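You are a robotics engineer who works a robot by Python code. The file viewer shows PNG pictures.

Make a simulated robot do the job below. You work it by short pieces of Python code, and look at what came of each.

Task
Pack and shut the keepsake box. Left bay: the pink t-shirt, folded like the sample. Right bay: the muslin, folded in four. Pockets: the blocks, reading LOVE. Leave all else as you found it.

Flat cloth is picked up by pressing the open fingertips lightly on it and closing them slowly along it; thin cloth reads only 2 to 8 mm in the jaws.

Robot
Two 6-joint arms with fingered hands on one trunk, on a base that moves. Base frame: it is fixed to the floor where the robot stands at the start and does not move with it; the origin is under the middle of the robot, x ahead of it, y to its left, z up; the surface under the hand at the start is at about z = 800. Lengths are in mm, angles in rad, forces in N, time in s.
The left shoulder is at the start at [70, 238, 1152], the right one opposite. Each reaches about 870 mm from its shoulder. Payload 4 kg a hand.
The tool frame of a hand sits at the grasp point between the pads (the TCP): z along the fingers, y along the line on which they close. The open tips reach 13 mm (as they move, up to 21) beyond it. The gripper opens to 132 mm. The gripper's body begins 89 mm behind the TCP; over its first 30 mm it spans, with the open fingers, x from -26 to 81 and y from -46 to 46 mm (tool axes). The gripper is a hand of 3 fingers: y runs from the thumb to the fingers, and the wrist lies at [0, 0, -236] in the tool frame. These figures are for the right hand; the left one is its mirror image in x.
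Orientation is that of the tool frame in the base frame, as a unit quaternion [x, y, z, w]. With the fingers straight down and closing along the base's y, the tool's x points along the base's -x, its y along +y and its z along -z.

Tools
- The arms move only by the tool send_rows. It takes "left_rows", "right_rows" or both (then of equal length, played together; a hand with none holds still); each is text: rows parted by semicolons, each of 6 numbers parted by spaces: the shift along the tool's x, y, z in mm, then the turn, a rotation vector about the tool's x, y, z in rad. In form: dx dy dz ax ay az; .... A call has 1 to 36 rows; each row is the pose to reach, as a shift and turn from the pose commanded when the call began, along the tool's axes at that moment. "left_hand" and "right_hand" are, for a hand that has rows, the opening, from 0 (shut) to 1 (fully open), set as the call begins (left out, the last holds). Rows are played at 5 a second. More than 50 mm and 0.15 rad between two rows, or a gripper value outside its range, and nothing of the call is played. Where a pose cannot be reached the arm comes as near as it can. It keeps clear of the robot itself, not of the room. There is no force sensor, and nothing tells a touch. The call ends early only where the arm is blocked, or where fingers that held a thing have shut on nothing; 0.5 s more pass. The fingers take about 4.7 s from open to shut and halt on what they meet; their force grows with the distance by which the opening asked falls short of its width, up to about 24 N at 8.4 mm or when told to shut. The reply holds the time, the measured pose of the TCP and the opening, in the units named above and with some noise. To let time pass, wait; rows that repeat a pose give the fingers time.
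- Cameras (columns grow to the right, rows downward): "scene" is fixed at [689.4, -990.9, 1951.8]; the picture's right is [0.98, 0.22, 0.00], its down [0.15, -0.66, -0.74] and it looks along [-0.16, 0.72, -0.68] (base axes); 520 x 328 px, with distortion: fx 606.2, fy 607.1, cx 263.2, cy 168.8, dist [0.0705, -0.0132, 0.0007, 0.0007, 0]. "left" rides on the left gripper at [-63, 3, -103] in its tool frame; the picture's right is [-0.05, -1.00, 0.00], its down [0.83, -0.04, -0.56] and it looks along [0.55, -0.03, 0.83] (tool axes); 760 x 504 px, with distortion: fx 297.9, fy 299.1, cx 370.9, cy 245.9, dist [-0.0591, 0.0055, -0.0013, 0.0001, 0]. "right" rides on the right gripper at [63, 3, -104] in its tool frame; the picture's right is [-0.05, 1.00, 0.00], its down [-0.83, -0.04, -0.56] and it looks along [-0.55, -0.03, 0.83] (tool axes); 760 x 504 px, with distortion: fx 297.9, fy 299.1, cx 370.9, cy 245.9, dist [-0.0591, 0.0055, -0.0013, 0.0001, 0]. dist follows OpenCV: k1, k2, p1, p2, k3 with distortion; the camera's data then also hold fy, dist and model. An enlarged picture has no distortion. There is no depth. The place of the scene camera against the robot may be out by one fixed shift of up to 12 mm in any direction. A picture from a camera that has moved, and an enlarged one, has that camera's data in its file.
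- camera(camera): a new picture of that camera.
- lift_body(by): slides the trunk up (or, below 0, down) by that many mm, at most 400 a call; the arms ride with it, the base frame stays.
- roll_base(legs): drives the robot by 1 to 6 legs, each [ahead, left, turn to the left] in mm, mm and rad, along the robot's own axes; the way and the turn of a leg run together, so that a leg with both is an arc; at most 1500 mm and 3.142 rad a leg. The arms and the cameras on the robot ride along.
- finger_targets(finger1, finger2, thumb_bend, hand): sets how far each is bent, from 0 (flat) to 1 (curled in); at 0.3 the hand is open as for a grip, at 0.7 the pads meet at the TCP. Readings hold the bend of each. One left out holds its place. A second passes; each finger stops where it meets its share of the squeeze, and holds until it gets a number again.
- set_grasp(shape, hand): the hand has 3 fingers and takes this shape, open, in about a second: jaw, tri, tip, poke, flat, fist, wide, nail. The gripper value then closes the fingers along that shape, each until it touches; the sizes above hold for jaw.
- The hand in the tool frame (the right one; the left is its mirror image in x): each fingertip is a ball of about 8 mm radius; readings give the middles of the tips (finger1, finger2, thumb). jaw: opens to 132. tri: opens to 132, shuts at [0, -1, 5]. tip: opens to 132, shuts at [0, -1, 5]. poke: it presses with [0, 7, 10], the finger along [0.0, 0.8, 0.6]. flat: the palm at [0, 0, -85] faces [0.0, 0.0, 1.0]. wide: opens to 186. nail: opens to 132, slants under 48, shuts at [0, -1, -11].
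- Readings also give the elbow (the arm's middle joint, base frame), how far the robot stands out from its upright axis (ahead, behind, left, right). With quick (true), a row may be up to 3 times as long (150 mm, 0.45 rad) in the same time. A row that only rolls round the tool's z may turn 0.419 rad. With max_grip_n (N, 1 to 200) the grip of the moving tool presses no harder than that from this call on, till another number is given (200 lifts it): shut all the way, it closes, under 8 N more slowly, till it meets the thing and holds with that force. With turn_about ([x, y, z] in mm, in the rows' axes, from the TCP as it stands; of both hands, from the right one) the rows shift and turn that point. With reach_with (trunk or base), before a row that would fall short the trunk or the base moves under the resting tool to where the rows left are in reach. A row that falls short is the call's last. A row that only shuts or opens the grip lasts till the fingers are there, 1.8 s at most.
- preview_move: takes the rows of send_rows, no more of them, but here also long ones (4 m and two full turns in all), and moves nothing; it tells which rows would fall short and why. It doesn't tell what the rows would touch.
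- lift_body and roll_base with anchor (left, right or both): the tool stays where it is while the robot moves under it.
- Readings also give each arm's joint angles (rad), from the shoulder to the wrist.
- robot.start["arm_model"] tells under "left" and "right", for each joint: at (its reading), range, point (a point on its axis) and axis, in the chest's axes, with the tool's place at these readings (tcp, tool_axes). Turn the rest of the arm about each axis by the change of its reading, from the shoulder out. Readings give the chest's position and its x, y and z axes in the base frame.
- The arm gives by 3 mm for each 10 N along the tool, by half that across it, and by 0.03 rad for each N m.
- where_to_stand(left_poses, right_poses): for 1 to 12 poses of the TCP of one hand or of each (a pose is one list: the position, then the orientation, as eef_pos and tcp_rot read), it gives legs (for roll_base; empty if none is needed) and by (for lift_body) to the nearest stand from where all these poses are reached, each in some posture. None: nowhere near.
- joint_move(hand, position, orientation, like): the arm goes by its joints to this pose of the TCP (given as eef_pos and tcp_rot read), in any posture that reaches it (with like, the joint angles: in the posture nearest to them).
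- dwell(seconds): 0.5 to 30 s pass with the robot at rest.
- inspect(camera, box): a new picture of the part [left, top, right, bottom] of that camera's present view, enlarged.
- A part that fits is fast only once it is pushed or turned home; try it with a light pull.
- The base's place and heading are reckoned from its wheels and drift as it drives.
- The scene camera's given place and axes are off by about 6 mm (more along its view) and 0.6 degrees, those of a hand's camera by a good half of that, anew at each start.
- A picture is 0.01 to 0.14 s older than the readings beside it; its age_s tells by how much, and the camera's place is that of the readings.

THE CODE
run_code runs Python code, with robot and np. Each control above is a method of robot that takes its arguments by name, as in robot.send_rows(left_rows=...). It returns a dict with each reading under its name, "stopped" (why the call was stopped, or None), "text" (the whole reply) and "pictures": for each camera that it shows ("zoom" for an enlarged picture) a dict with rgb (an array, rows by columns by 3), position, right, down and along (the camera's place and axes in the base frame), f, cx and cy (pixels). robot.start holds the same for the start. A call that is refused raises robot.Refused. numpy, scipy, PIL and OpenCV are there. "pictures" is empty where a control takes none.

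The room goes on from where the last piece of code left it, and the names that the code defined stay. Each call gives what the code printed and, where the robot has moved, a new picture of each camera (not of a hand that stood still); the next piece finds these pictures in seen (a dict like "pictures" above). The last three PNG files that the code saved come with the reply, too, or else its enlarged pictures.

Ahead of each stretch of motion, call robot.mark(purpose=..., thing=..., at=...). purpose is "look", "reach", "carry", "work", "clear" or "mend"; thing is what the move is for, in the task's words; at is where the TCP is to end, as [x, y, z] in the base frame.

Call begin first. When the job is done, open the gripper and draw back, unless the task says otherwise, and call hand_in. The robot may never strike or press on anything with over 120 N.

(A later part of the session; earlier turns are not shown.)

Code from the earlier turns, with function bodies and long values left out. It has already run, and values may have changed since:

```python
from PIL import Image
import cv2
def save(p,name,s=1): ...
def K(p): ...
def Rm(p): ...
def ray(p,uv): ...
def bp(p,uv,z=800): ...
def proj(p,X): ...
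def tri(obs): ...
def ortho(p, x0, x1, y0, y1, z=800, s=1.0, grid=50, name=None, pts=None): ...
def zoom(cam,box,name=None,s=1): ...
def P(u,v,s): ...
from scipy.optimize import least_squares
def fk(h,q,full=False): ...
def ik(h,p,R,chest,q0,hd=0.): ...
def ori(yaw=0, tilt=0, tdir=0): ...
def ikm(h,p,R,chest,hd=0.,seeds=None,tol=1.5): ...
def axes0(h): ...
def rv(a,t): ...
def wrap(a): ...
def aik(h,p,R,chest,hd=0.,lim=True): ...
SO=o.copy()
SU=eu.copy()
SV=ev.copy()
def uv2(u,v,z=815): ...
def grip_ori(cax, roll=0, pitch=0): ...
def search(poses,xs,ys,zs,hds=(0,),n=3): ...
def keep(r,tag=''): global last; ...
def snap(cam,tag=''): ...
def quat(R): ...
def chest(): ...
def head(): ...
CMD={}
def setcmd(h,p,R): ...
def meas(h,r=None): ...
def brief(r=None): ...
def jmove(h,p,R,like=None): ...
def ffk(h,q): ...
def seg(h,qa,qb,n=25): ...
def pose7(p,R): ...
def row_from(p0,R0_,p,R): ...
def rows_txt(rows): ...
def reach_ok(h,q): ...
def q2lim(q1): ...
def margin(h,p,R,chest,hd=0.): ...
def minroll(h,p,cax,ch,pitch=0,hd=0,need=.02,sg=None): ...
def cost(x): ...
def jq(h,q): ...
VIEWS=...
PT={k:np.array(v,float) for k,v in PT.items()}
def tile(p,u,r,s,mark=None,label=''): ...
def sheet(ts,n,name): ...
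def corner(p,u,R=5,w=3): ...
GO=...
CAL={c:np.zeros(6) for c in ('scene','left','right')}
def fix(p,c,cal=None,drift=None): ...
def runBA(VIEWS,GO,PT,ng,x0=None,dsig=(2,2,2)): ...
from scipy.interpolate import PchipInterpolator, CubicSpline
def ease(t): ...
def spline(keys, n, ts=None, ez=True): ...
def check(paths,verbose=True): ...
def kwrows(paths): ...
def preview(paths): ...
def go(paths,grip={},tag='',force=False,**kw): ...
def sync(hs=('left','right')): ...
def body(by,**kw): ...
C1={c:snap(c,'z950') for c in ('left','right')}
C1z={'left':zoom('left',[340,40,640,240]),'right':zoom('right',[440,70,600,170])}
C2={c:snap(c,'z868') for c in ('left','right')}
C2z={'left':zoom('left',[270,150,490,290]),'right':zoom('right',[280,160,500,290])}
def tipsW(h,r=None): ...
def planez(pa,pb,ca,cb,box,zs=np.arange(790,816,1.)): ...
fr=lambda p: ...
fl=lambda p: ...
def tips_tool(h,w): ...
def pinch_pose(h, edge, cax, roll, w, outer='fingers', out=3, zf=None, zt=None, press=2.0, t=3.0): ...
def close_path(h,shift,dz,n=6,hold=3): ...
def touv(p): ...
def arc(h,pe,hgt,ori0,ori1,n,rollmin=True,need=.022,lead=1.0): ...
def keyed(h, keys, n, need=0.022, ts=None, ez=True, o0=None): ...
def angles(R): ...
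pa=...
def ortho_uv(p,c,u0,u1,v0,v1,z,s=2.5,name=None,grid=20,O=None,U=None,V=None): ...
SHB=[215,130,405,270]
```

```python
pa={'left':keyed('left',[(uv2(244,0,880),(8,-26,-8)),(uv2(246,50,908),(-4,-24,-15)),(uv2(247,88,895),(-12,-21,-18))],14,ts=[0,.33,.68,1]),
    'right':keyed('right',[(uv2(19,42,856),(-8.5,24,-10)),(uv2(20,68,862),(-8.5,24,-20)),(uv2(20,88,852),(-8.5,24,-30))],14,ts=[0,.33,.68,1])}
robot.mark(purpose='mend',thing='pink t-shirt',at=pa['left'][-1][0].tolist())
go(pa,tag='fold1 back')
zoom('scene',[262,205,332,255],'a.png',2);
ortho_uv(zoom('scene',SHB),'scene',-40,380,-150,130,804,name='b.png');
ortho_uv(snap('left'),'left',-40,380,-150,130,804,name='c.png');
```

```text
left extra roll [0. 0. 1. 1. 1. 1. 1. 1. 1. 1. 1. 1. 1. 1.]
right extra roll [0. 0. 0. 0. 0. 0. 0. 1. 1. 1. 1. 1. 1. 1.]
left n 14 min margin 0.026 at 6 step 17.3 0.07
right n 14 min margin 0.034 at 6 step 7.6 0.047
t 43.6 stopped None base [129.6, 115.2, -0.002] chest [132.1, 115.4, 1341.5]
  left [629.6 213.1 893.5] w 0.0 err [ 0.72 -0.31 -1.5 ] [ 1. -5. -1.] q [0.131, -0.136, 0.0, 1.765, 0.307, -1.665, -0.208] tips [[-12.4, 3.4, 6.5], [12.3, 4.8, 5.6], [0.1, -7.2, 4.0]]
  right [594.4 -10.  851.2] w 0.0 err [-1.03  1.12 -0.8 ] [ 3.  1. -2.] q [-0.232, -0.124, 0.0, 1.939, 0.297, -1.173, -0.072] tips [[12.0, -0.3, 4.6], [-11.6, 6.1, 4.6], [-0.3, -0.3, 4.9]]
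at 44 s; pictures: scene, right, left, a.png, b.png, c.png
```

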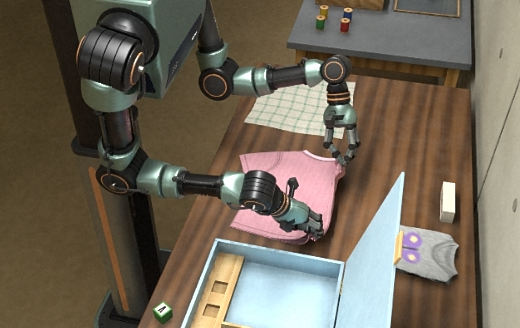

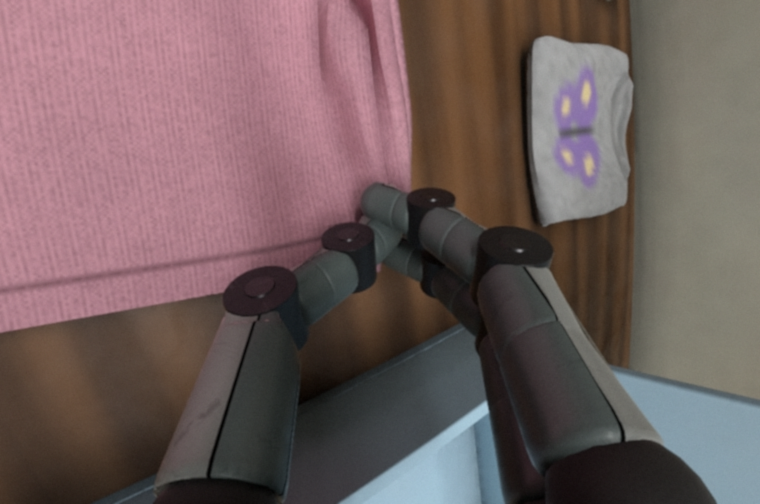

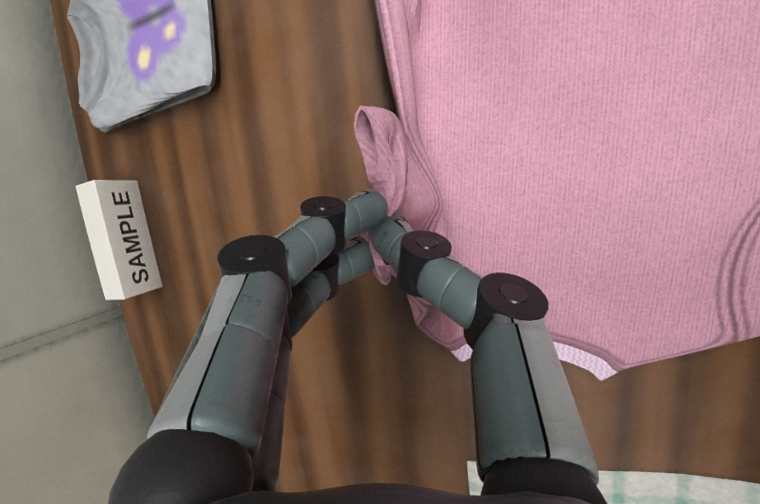

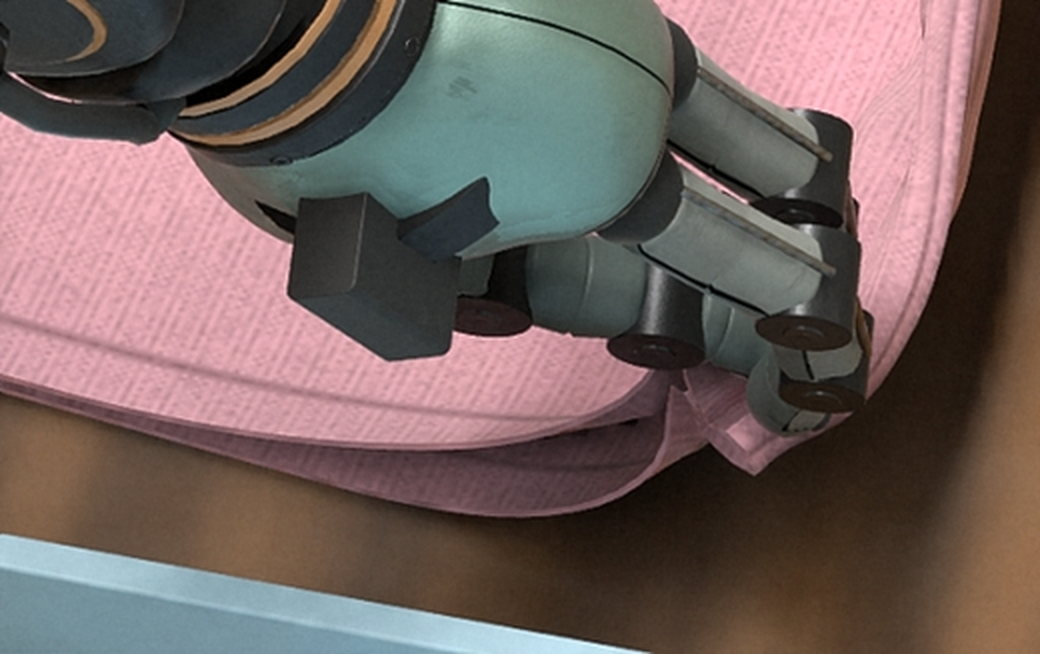

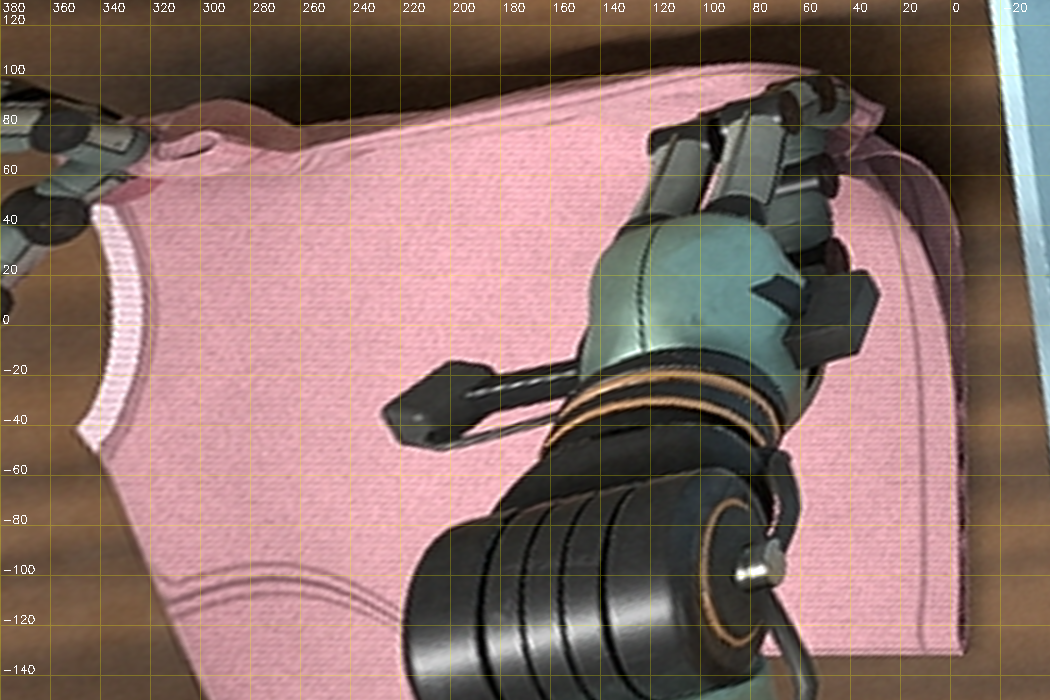

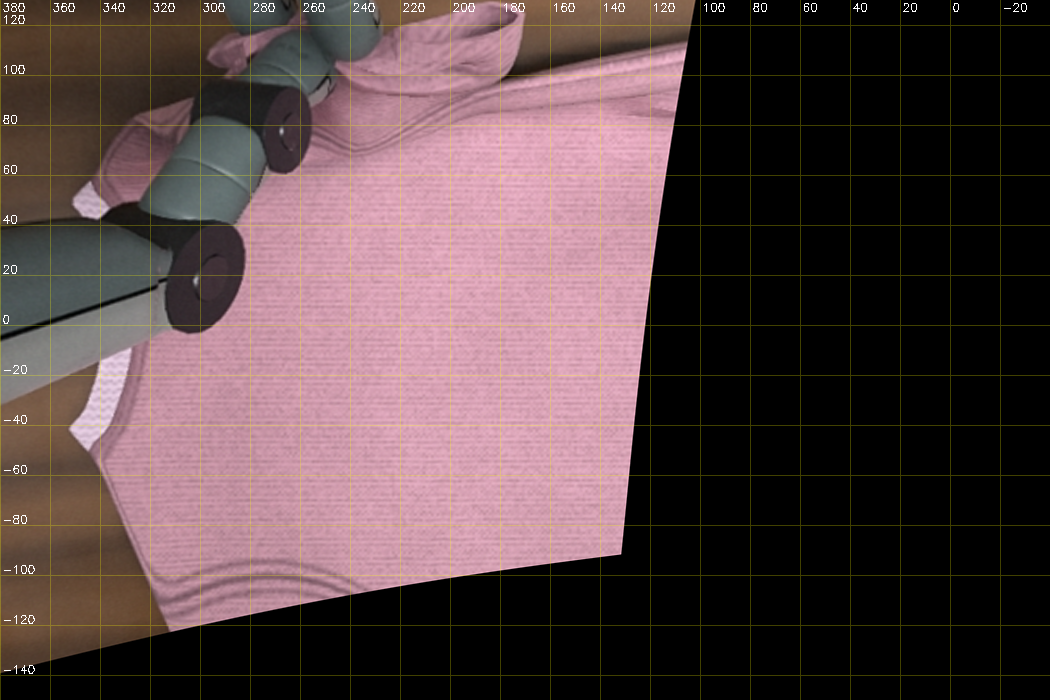

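```python
pa={'left':keyed('left',[(uv2(245,52,876),(0,-24,-22)),(uv2(243,14,836),(12,-25,-25))],12,ts=[0,.5,1]),
    'right':keyed('right',[(uv2(20,72,843),(-8.5,25,-32)),(uv2(20,48,834),(-8.5,26,-35))],12,ts=[0,.5,1])}
robot.mark(purpose='work',thing='pink t-shirt',at=pa['left'][-1][0].tolist())
go(pa,tag='fold1 down2')
zoom('scene',[262,205,332,255],'a.png',2);
ortho_uv(zoom('scene',SHB),'scene',-40,380,-150,130,806,name='b.png');
ortho_uv(snap('left'),'left',-40,380,-150,130,806,name='c.png');
```

```text
left extra roll [0. 1. 1. 2. 2. 3. 4. 4. 5. 6. 6. 6.]
right extra roll [0. 0. 0. 1. 1. 1. 1. 1. 1. 1. 1. 1.]
left n 12 min margin 0.024 at 11 step 11.1 0.045
right n 12 min margin 0.027 at 10 step 5.1 0.011
t 46.6 stopped None base [129.6, 115.2, -0.002] chest [130.8, 115.5, 1341.5]
  left [555.1 220.6 834.4] w 0.0 err [ 0.    0.25 -1.6 ] [ 3. -3. -4.] q [-0.318, -0.134, 0.0, 1.948, 0.384, -1.164, -0.065] tips [[-12.4, 3.4, 6.5], [12.1, 5.2, 6.0], [0.1, -7.2, 4.0]]
  right [555.3  -4.3 833.4] w 0.0 err [-0.57  0.92 -0.6 ] [2. 0. 2.] q [-0.398, -0.129, 0.0, 1.969, 0.387, -0.983, -0.211] tips [[12.0, -0.3, 4.6], [-11.6, 6.1, 4.6], [-0.3, -0.3, 4.9]]
at 47 s; pictures: scene, right, left, a.png, b.png, c.png
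```

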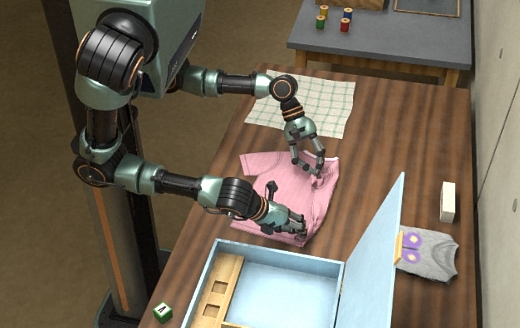

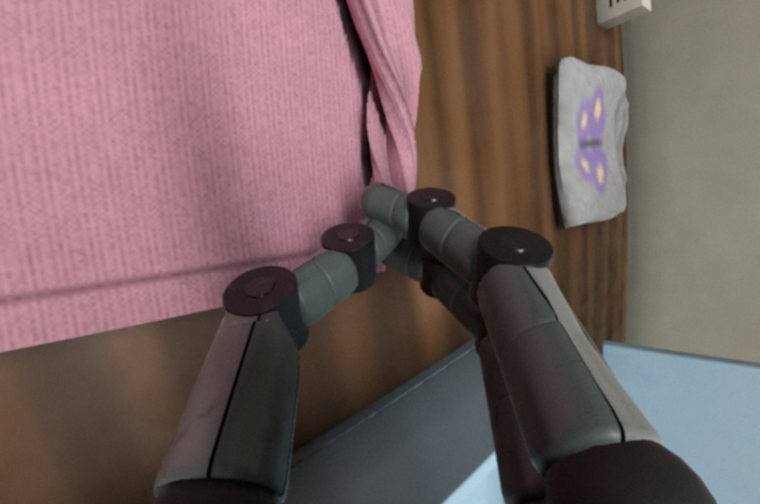

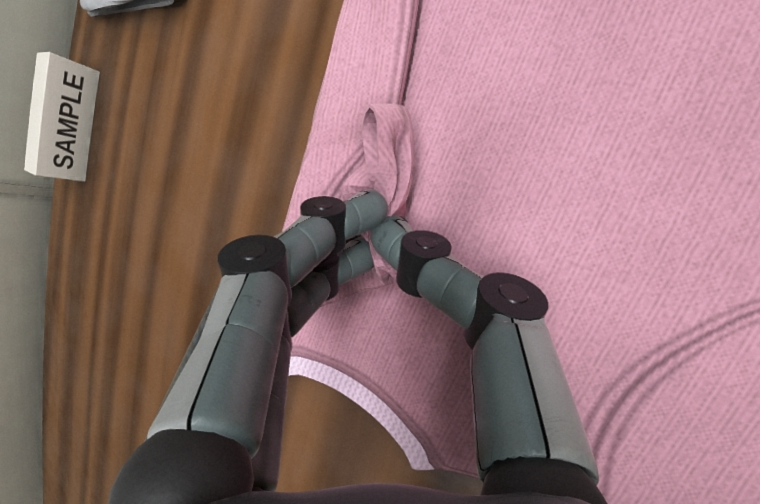

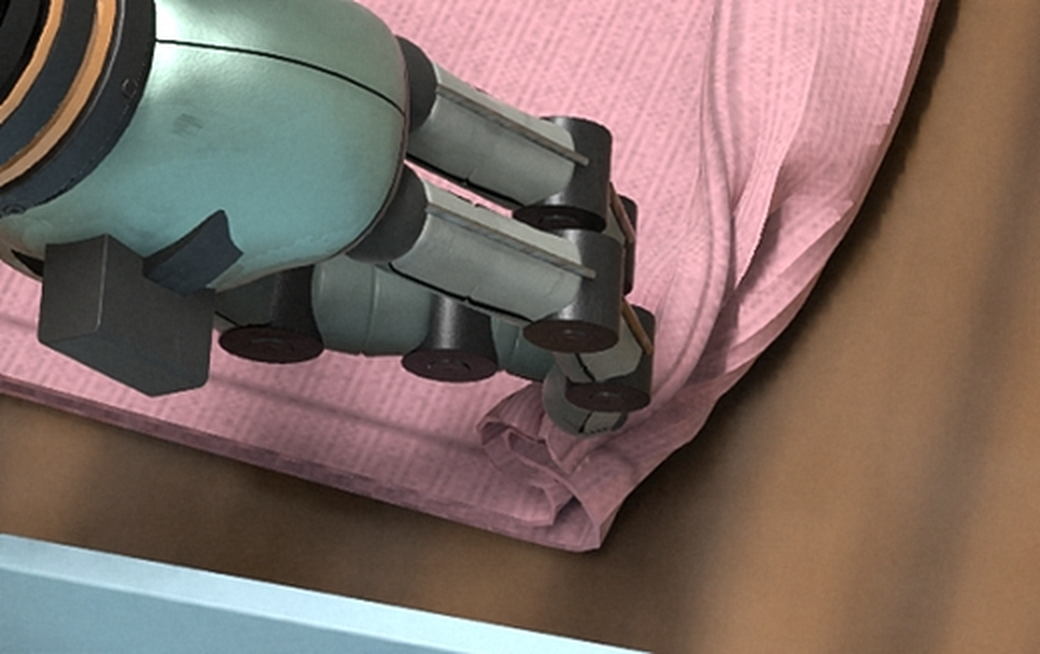

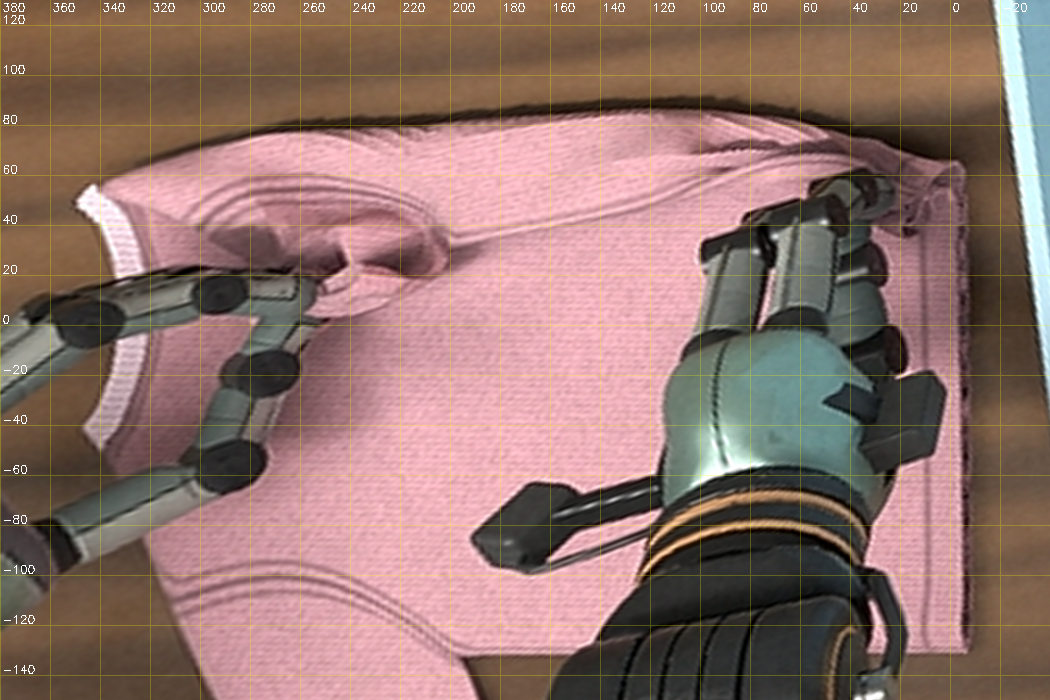

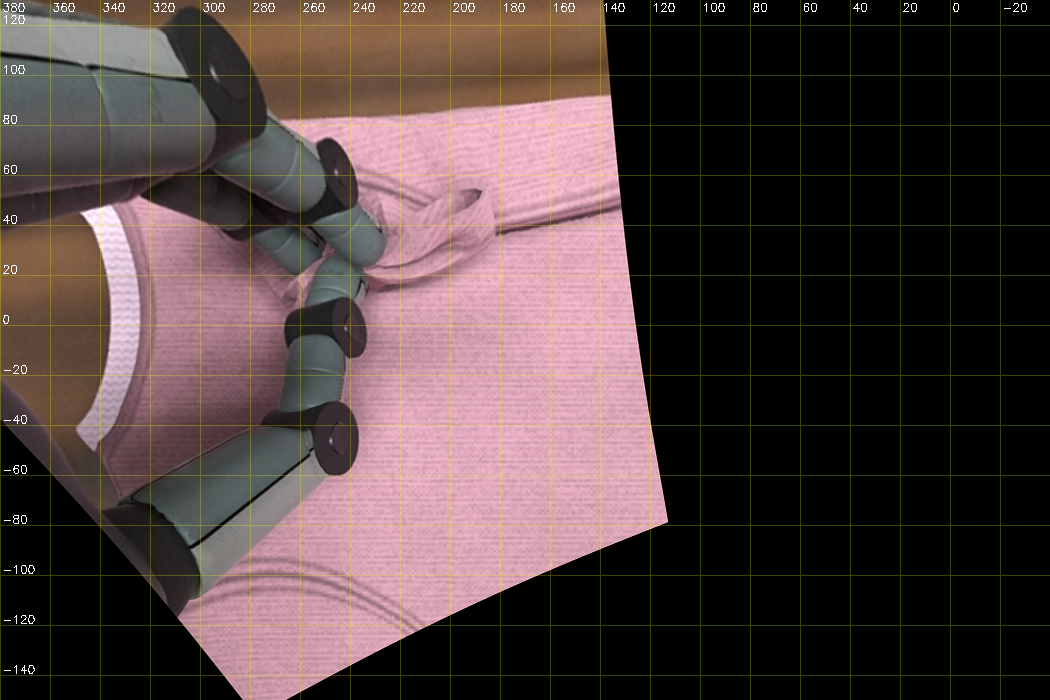

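```python
pa={'left':keyed('left',[(uv2(243,-7,834),(14,-31,-22))],5),
    'right':keyed('right',[(uv2(19,35,834),(-8.5,27,-32))],5)}
go(pa,tag='fold1 adj')
ortho_uv(zoom('scene',SHB),'scene',-40,380,-150,130,806,name='b.png');
```

```text
left n 5 min margin 0.023 at 1 step 5.6 0.017
right n 5 min margin 0.025 at 3 step 3.5 0.014
t 48.2 stopped None base [129.6, 115.2, -0.002] chest [130.9, 115.5, 1341.4]
  left [534.7 223.9 832.7] w 0.0 err [ 0.37  0.45 -1.3 ] [ 3.  2. -5.] q [-0.361, -0.136, 0.0, 1.99, 0.372, -1.197, -0.005] tips [[-12.4, 3.4, 6.5], [12.1, 5.2, 6.0], [0.1, -7.2, 4.0]]
  right [542.3  -3.5 833.9] w 0.0 err [-0.56  0.8  -0.1 ] [0. 1. 2.] q [-0.412, -0.134, 0.0, 2.0, 0.368, -1.045, -0.18] tips [[12.0, -0.3, 4.6], [-11.6, 6.1, 4.6], [-0.3, -0.3, 4.9]]
at 48 s; pictures: scene, right, left, b.png
```

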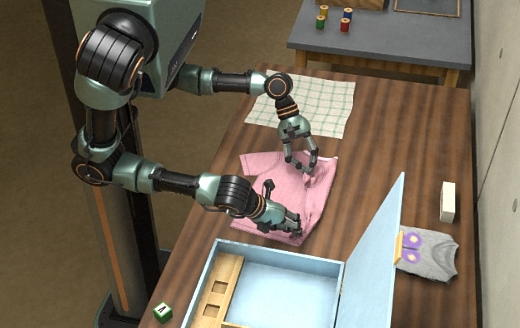

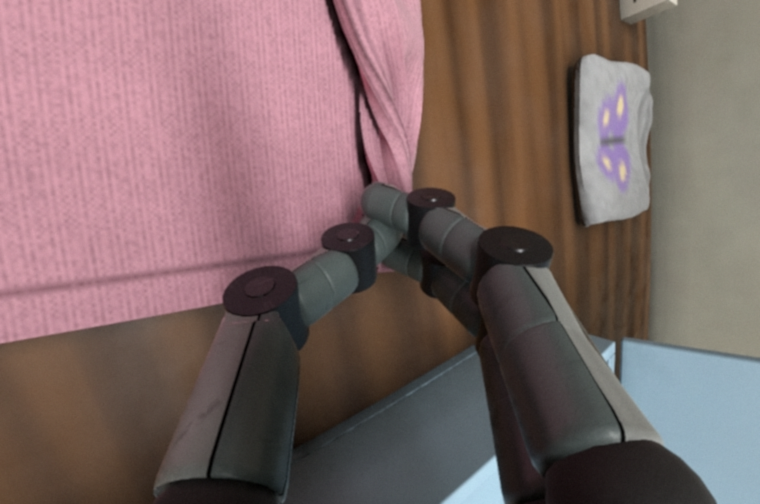

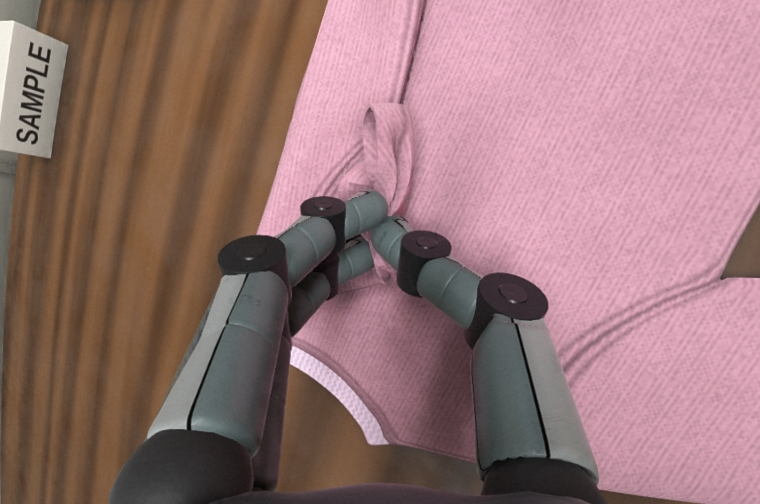

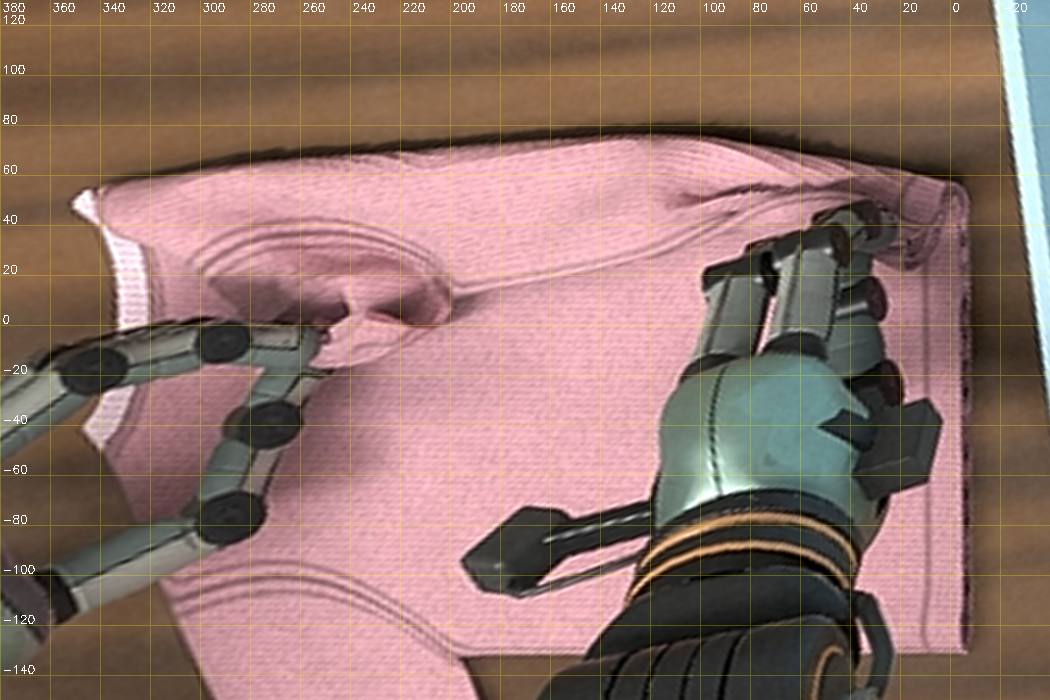

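```python
pa={'right':keyed('right',[(uv2(19,33,840),(-8.5,27,-28)),(uv2(14,34,885),(-8.5,26,-12))],12,ts=[0,.42,1],ez=False)}
robot.mark(purpose='clear',thing='pink t-shirt',at=pa['right'][-1][0].tolist())
go(pa,{'right':31},tag='fold1 relR')
zoom('scene',[262,205,332,255],'a.png',2);
ortho_uv(zoom('scene',SHB),'scene',-40,380,-150,130,806,name='b.png');
```

```text
right n 12 min margin 0.024 at 0 step 9.3 0.054
t 51.1 stopped None base [129.6, 115.2, -0.002] chest [131.4, 115.4, 1341.4]
  left [535.2 223.8 832.6] w 0.0 err [ 0.87  0.35 -1.4 ] [ 3.  2. -5.] q [-0.361, -0.136, 0.0, 1.99, 0.372, -1.197, -0.007] tips [[-12.4, 3.4, 6.5], [12.1, 5.2, 6.0], [0.1, -7.2, 4.0]]
  right [540.9  -9.  884.1] w 32.0 err [-0.24  0.1  -0.9 ] [-2. -2.  3.] q [-0.182, -0.089, 0.0, 2.072, 0.337, -1.625, 0.133] tips [[12.2, 22.9, 4.9], [-12.1, 24.2, 5.7], [0.6, -25.2, 4.4]]
at 51 s; pictures: scene, right, a.png, b.png
```

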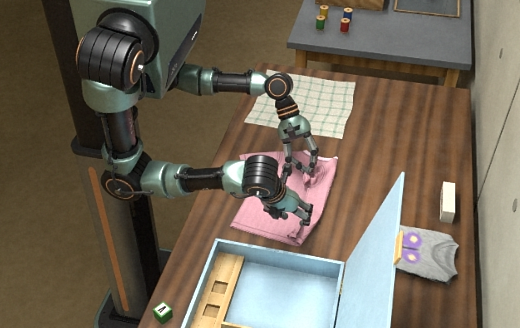

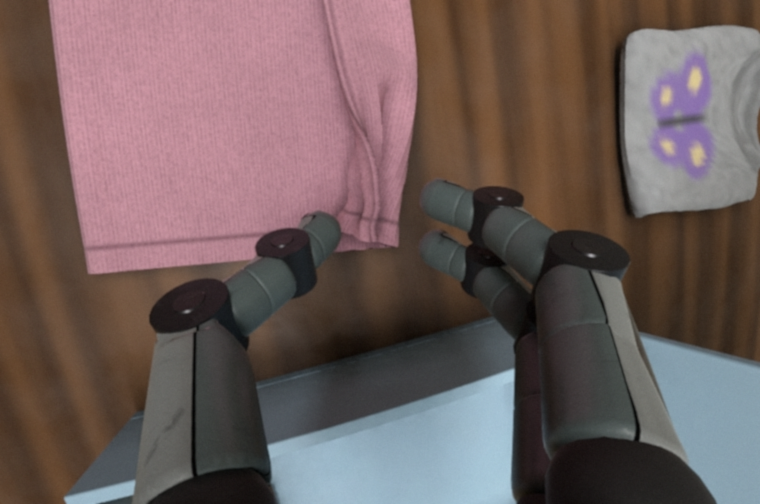

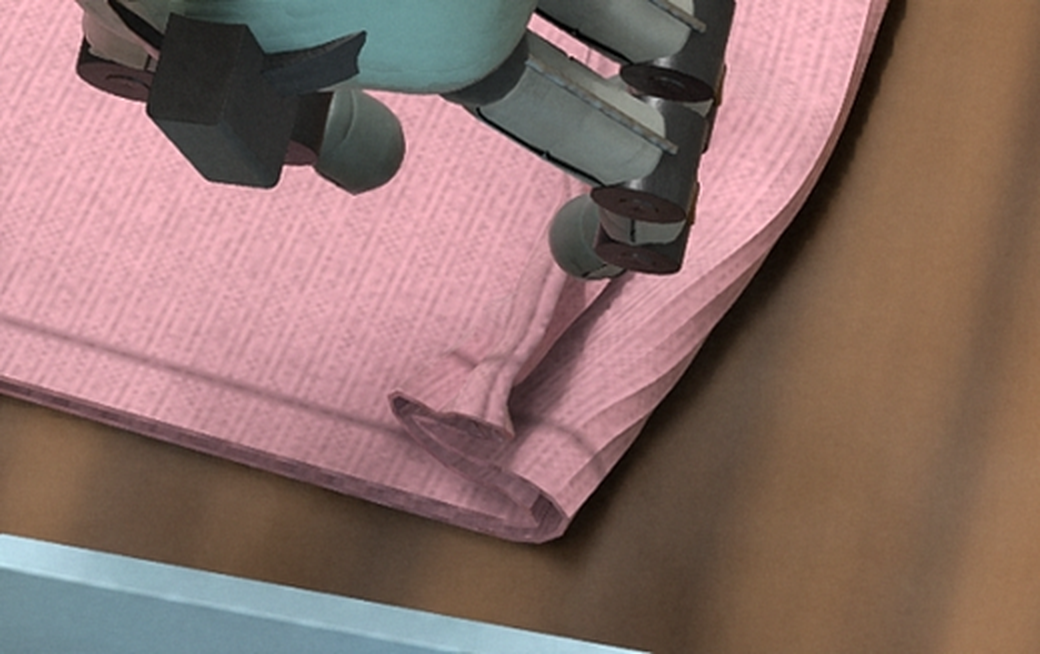

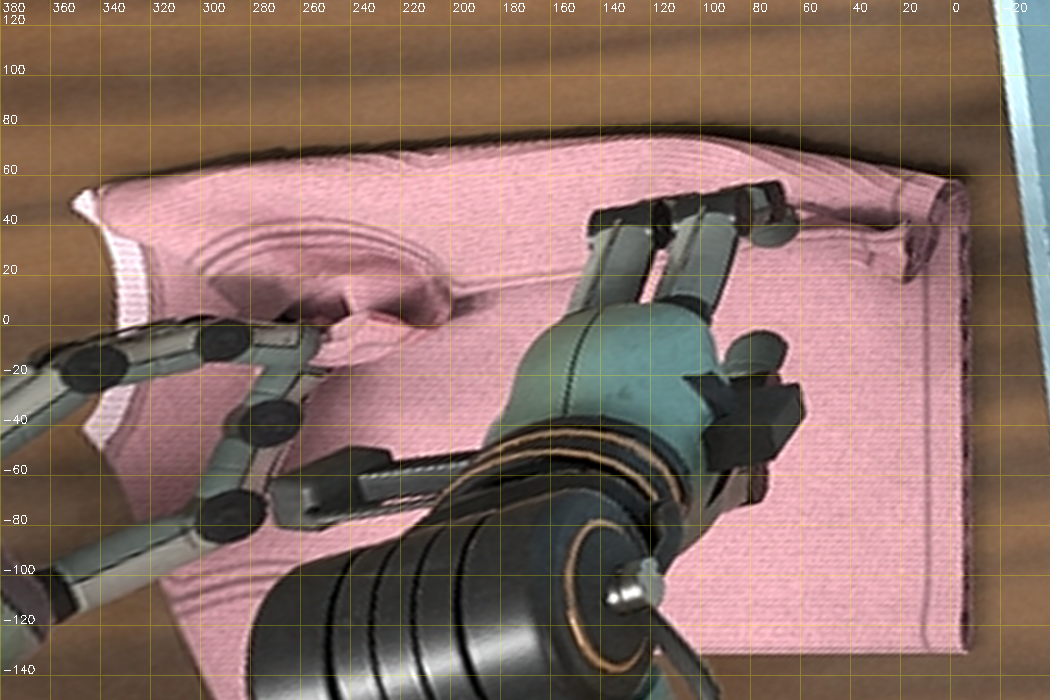

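```python
pa={'left':keyed('left',[(uv2(243,-10,839),(12,-30,-19)),(uv2(246,0,885),(4,-27,-8))],12,ts=[0,.42,1],ez=False)}
robot.mark(purpose='clear',thing='pink t-shirt',at=pa['left'][-1][0].tolist())
go(pa,{'left':31},tag='fold1 relL')
E1=zoom('scene',[280,140,350,195],'a.png',2);
ortho_uv(zoom('scene',SHB),'scene',-40,380,-150,130,810,name='b.png');
E2=zoom('left',[220,40,520,330],'c.png',1.3)
```

```text
left n 12 min margin 0.023 at 0 step 9.9 0.045
t 53.9 stopped None base [129.6, 115.2, -0.002] chest [132.1, 115.4, 1341.4]
  left [541.9 225.4 884. ] w 30.8 err [ 0.21  0.02 -1.  ] [ 1.  3. -2.] q [-0.106, -0.106, 0.0, 2.004, 0.361, -1.726, 0.103] tips [[-11.6, 23.8, 5.3], [12.0, 23.7, 4.8], [0.2, -24.0, 3.1]]
  right [541.2  -8.6 884.3] w 32.0 err [ 0.06  0.5  -0.7 ] [-2. -2.  4.] q [-0.182, -0.091, 0.0, 2.073, 0.337, -1.625, 0.131] tips [[12.2, 22.9, 4.9], [-12.1, 24.2, 5.7], [0.6, -25.2, 4.4]]
at 54 s; pictures: scene, left, a.png, b.png, c.png
```

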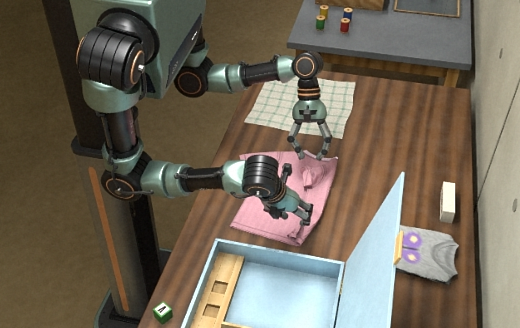

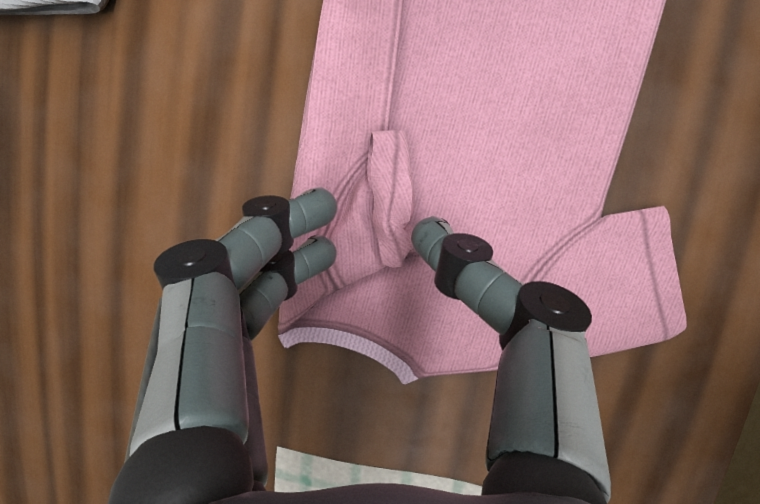

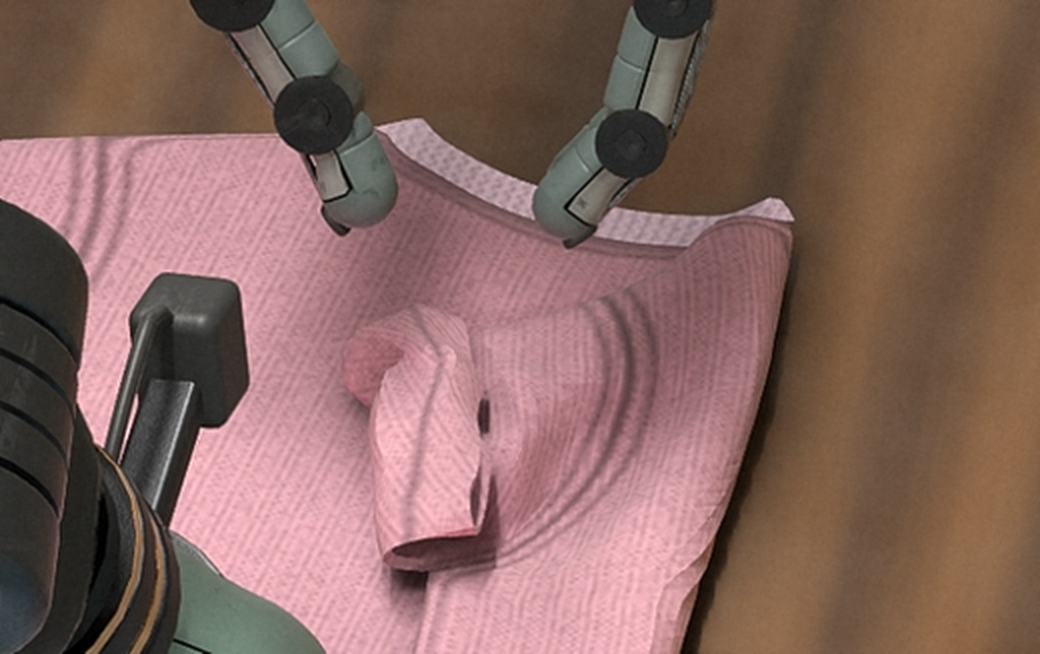

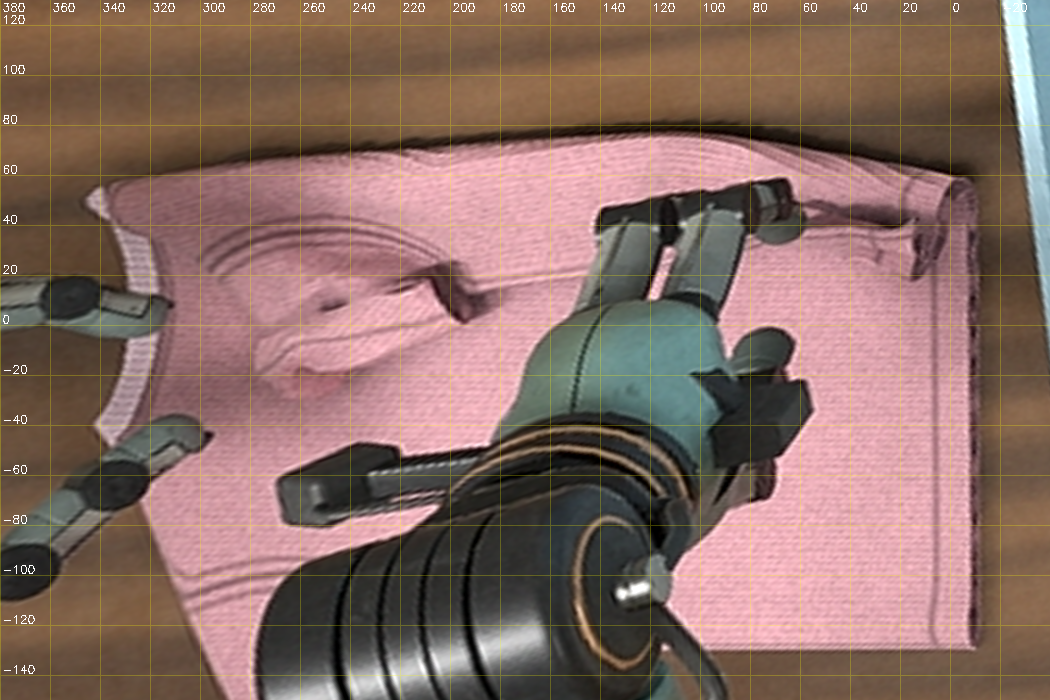

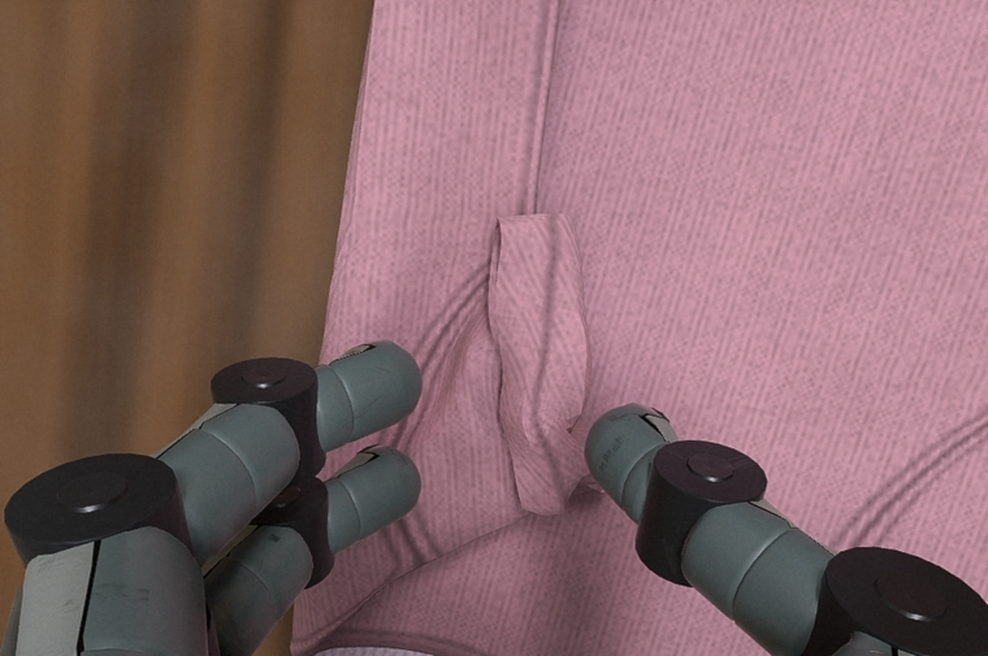

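```python
fs=lambda p:fix(p,'scene')
def T(obs):
    X,e=tri(obs); return np.r_[touv(X),X[2]].round(1),np.round(e,1)
print('cuff low',T([(fs(E1),P(484,531,2)),(fl(E2),P(497,218,1.3))]))
print('cuff low stitch',T([(fs(E1),P(409,540,2)),(fl(E2),P(556,214,1.3))]))
print('cuff up',T([(fs(E1),P(465,320,2)),(fl(E2),P(523,513,1.3))]))
print('collar N',T([(fs(E1),P(421,118,2)),(fl(snap('left')),(402.5,384.5))]))
E3=zoom('right',[280,130,430,270],'a.png',1.3); E4=zoom('scene',[270,205,330,250],'b.png',2)
```

```text
cuff low (array([193.2,  23.1, 826.2]), array([1.2, 1.2]))
cuff low stitch (array([187.6,   7.9, 823.1]), array([0.6, 0.6]))
cuff up (array([270.2,  -5.2, 815.7]), array([0.4, 0.4]))
collar N (array([357.2, -43.4, 796.2]), array([0., 0.]))
at 54 s; pictures: a.png, b.png
```

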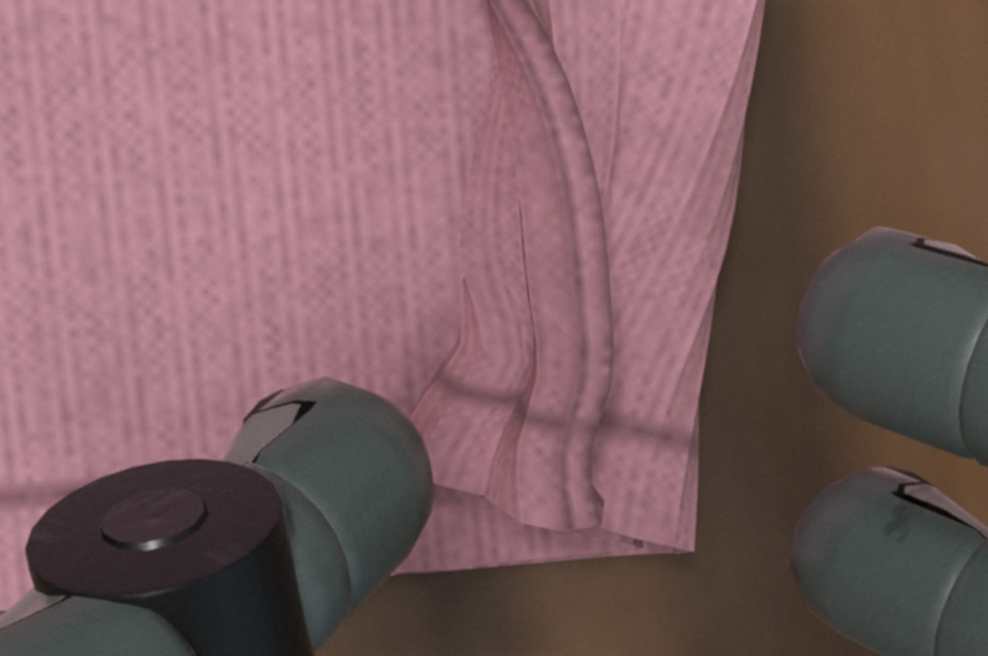

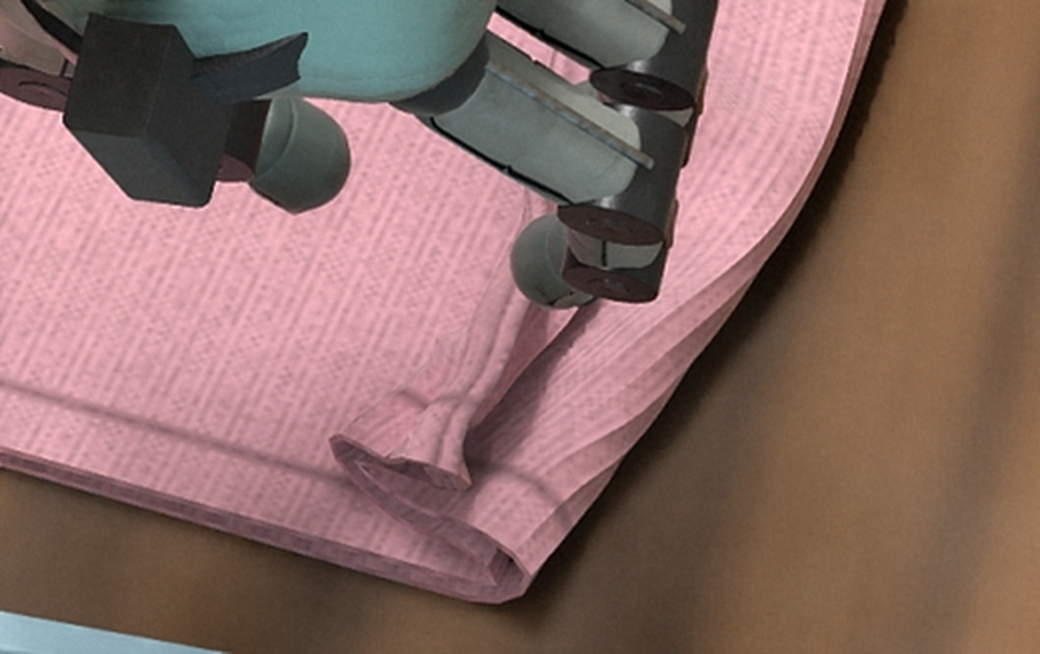

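```python
n0=len(VIEWS)
VIEWS+= [('right',C1z['right'],1),('right',C2z['right'],1),('left',C1z['left'],1),('left',C2z['left'],1),('left',C2['left'],1),('right',C1['right'],1)]
GO+=[(n0,'hemF',np.array((449.5,248.5))),(n0+1,'hemF',np.array(P(645,428,1.5))),(n0+2,'cufFu',np.array((58.5,374.5))),(n0+2,'cufFl',np.array((109.5,107.5))),(n0+2,'pitF',np.array((235.,121.))),
     (n0+3,'cufFu',np.array(P(398,370,1.5))),(n0+4,'cufFl',corner(C2['left'],(365,64),2)),(n0+5,'hemN',corner(C1['right'],(230,135),2)),(n0+5,'b1',corner(C1['right'],(244,270),2))]
GO=[g for g in GO if not(g[0]==0)]   # the enlarged scene pictures are better
ZPRI={'hemF':(803.5,1),'hemN':(804,1.5),'cufFu':(802.5,1),'cufFl':(803,1.5),'cufNu':(803,1.5),'cufNl':(803,1.5),'pitF':(804,1.5),'m1':(802,1),'m2':(802,1),'m3':(802,1),'m4':(802,1)}
def runBA(VIEWS,GO,PT,ng,dsig=(2,2,2),vs=.7):
    names=sorted({k for _,k,_ in GO}); cams=['scene','left','right']; nv=len(VIEWS)
    def unpack(x):
        return {c:x[6*i:6*i+6] for i,c in enumerate(cams)},np.r_[np.zeros(3),x[18:18+3*ng]].reshape(-1,3),dict(zip(names,x[18+3*ng:].reshape(-1,3)))
    def f(x,det=False):
        cal,dr,X=unpack(x); out=[]
        for vi,(c,p,g) in enumerate(VIEWS):
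            ob=[(k,u) for v,k,u in GO if v==vi]
            if not ob: continue
            q=fix(p,c,cal[c],dr[g]); Xs=np.array([X[k] for k,_ in ob]); d=np.linalg.norm(Xs-q['position'],axis=1)[:,None]
            mm=(proj(q,Xs)-np.array([u for _,u in ob]))*d/p['f']
            sig=np.hypot(.5*d/p['f'],.6 if c=='scene' else .5+.0015*d)
            out.append((mm/sig).ravel())
            if det: print(vi,c,[(k,m.round(1).tolist()) for (k,_),m in zip(ob,mm) if np.abs(m).max()>2.5])
        out+=[cal['scene']/[8,8,10,7,7,7],cal['left']/[2,2,2,4,4,4],cal['right']/[2,2,2,4,4,4],(np.diff(dr,axis=0)/dsig).ravel()]
        out.append([(X[k][2]-z)/s for k,(z,s) in ZPRI.items() if k in X])
        out.append((cal['left'][:3]-[-1.7,-1.9,-.8])/[.5,.5,1.5]);out.append((cal['right'][:3]-[-3.7,-1.3,1.6])/[.5,.5,1.5])
        return np.concatenate(out)
    x0=np.r_[np.concatenate([CAL[c] for c in cams]),np.zeros(3*ng),np.concatenate([PT[k] for k in names])]
    s=least_squares(f,x0,loss='soft_l1',max_nfev=60)
    cal,dr,X=unpack(s.x); print('rms',np.sqrt(np.mean(s.fun**2))); f(s.x,True)
    print(cal,dr)
    for k in names: print(k,X[k])
    return cal,dr,X
cal,dr,X=runBA(VIEWS,GO,PT,1)
```

```text
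rms 0.7463782203271782
1 right [('cufFl', [-5.8, -0.1]), ('pitF', [4.9, -1.1])]
2 left []
3 right []
4 left [('b2', [2.2, 12.0])]
5 right []
6 left [('b2', [-4.8, -1.4])]
7 left []
8 right [('hemF', [4.2, -0.1])]
9 scene []
10 scene []
11 scene []
12 right [('cufFu', [7.6, 1.5])]
13 right []
14 left []
15 right []
16 right []
17 left []
18 left []
19 left []
20 right []
{'scene': array([ -3.21,  -0.11, -14.57,   0.55,  -0.59,   4.32]), 'left': array([-1.61, -1.99, -1.11,  4.48, -1.1 ,  0.12]), 'right': array([-3.79, -1.54,  2.1 ,  6.6 ,  1.84, -3.08])} [[ 0.    0.    0.  ]
 [ 0.07  0.45 -0.37]]
b1 [369.39 -99.64 864.81]
b2 [ 368.95 -505.76  861.93]
cufFl [701.27 142.7  804.5 ]
cufFu [758.08 208.44 801.76]
cufNl [361.18 191.45 804.76]
cufNu [326.86 269.34 803.49]
hemF [637.44 -39.11 803.54]
hemN [370.53  -0.49 806.37]
lidR [ 757.83 -507.58 1166.69]
m1 [309.68 724.38 801.66]
m2 [614.25 714.68 802.  ]
m3 [608.99 412.61 801.76]
m4 [304.52 423.34 802.39]
pitF [669.12 165.13 802.63]
at 54 s; pictures: none, as the robot has not moved
```

```python
for c in CAL: CAL[c]=cal[c].copy()
print('cuff low',T([(fs(E1),P(484,531,2)),(fl(E2),P(497,218,1.3))]))
print('cuff up',T([(fs(E1),P(465,320,2)),(fl(E2),P(523,513,1.3))]))
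print('collar N',T([(fs(E1),P(421,118,2)),(fl(snap('left')),(402.5,384.5))]))
print('hem tail',T([(fs(E4),P(471,485,2)),(fr(E3),P(603,528,1.3))]))
print('hem stitch on seam',T([(fs(E4),P(466,400,2)),(fr(E3),P(598,424,1.3))]))
print('hem stitch nose',T([(fs(E4),P(570,520,2)),(fr(E3),P(696,440,1.3))]))
print('hem stitch curl',T([(fs(E4),P(395,393,2)),(fr(E3),P(440,377,1.3))]))
ortho_uv(snap('left'),'left',100,380,-150,110,815,3,name='a.png');
ortho_uv(snap('right'),'right',-30,170,-150,110,815,3,name='b.png');
```

```text
cuff low (array([193.2,  23.1, 827.5]), array([1.3, 1.3]))
cuff up (array([269.6,  -5. , 817.7]), array([0.6, 0.6]))
collar N (array([354.7, -42.7, 800. ]), array([0.1, 0.1]))
hem tail (array([  3.4,  45.8, 822.2]), array([1.1, 1.1]))
hem stitch on seam (array([ 16.7,  42.3, 828.9]), array([1.1, 1.1]))
hem stitch nose (array([ 13.1,  61.7, 809.7]), array([0.2, 0.2]))
hem stitch curl (array([ 24. ,  25.6, 815.7]), array([0.6, 0.6]))
at 54 s; pictures: a.png, b.png
```

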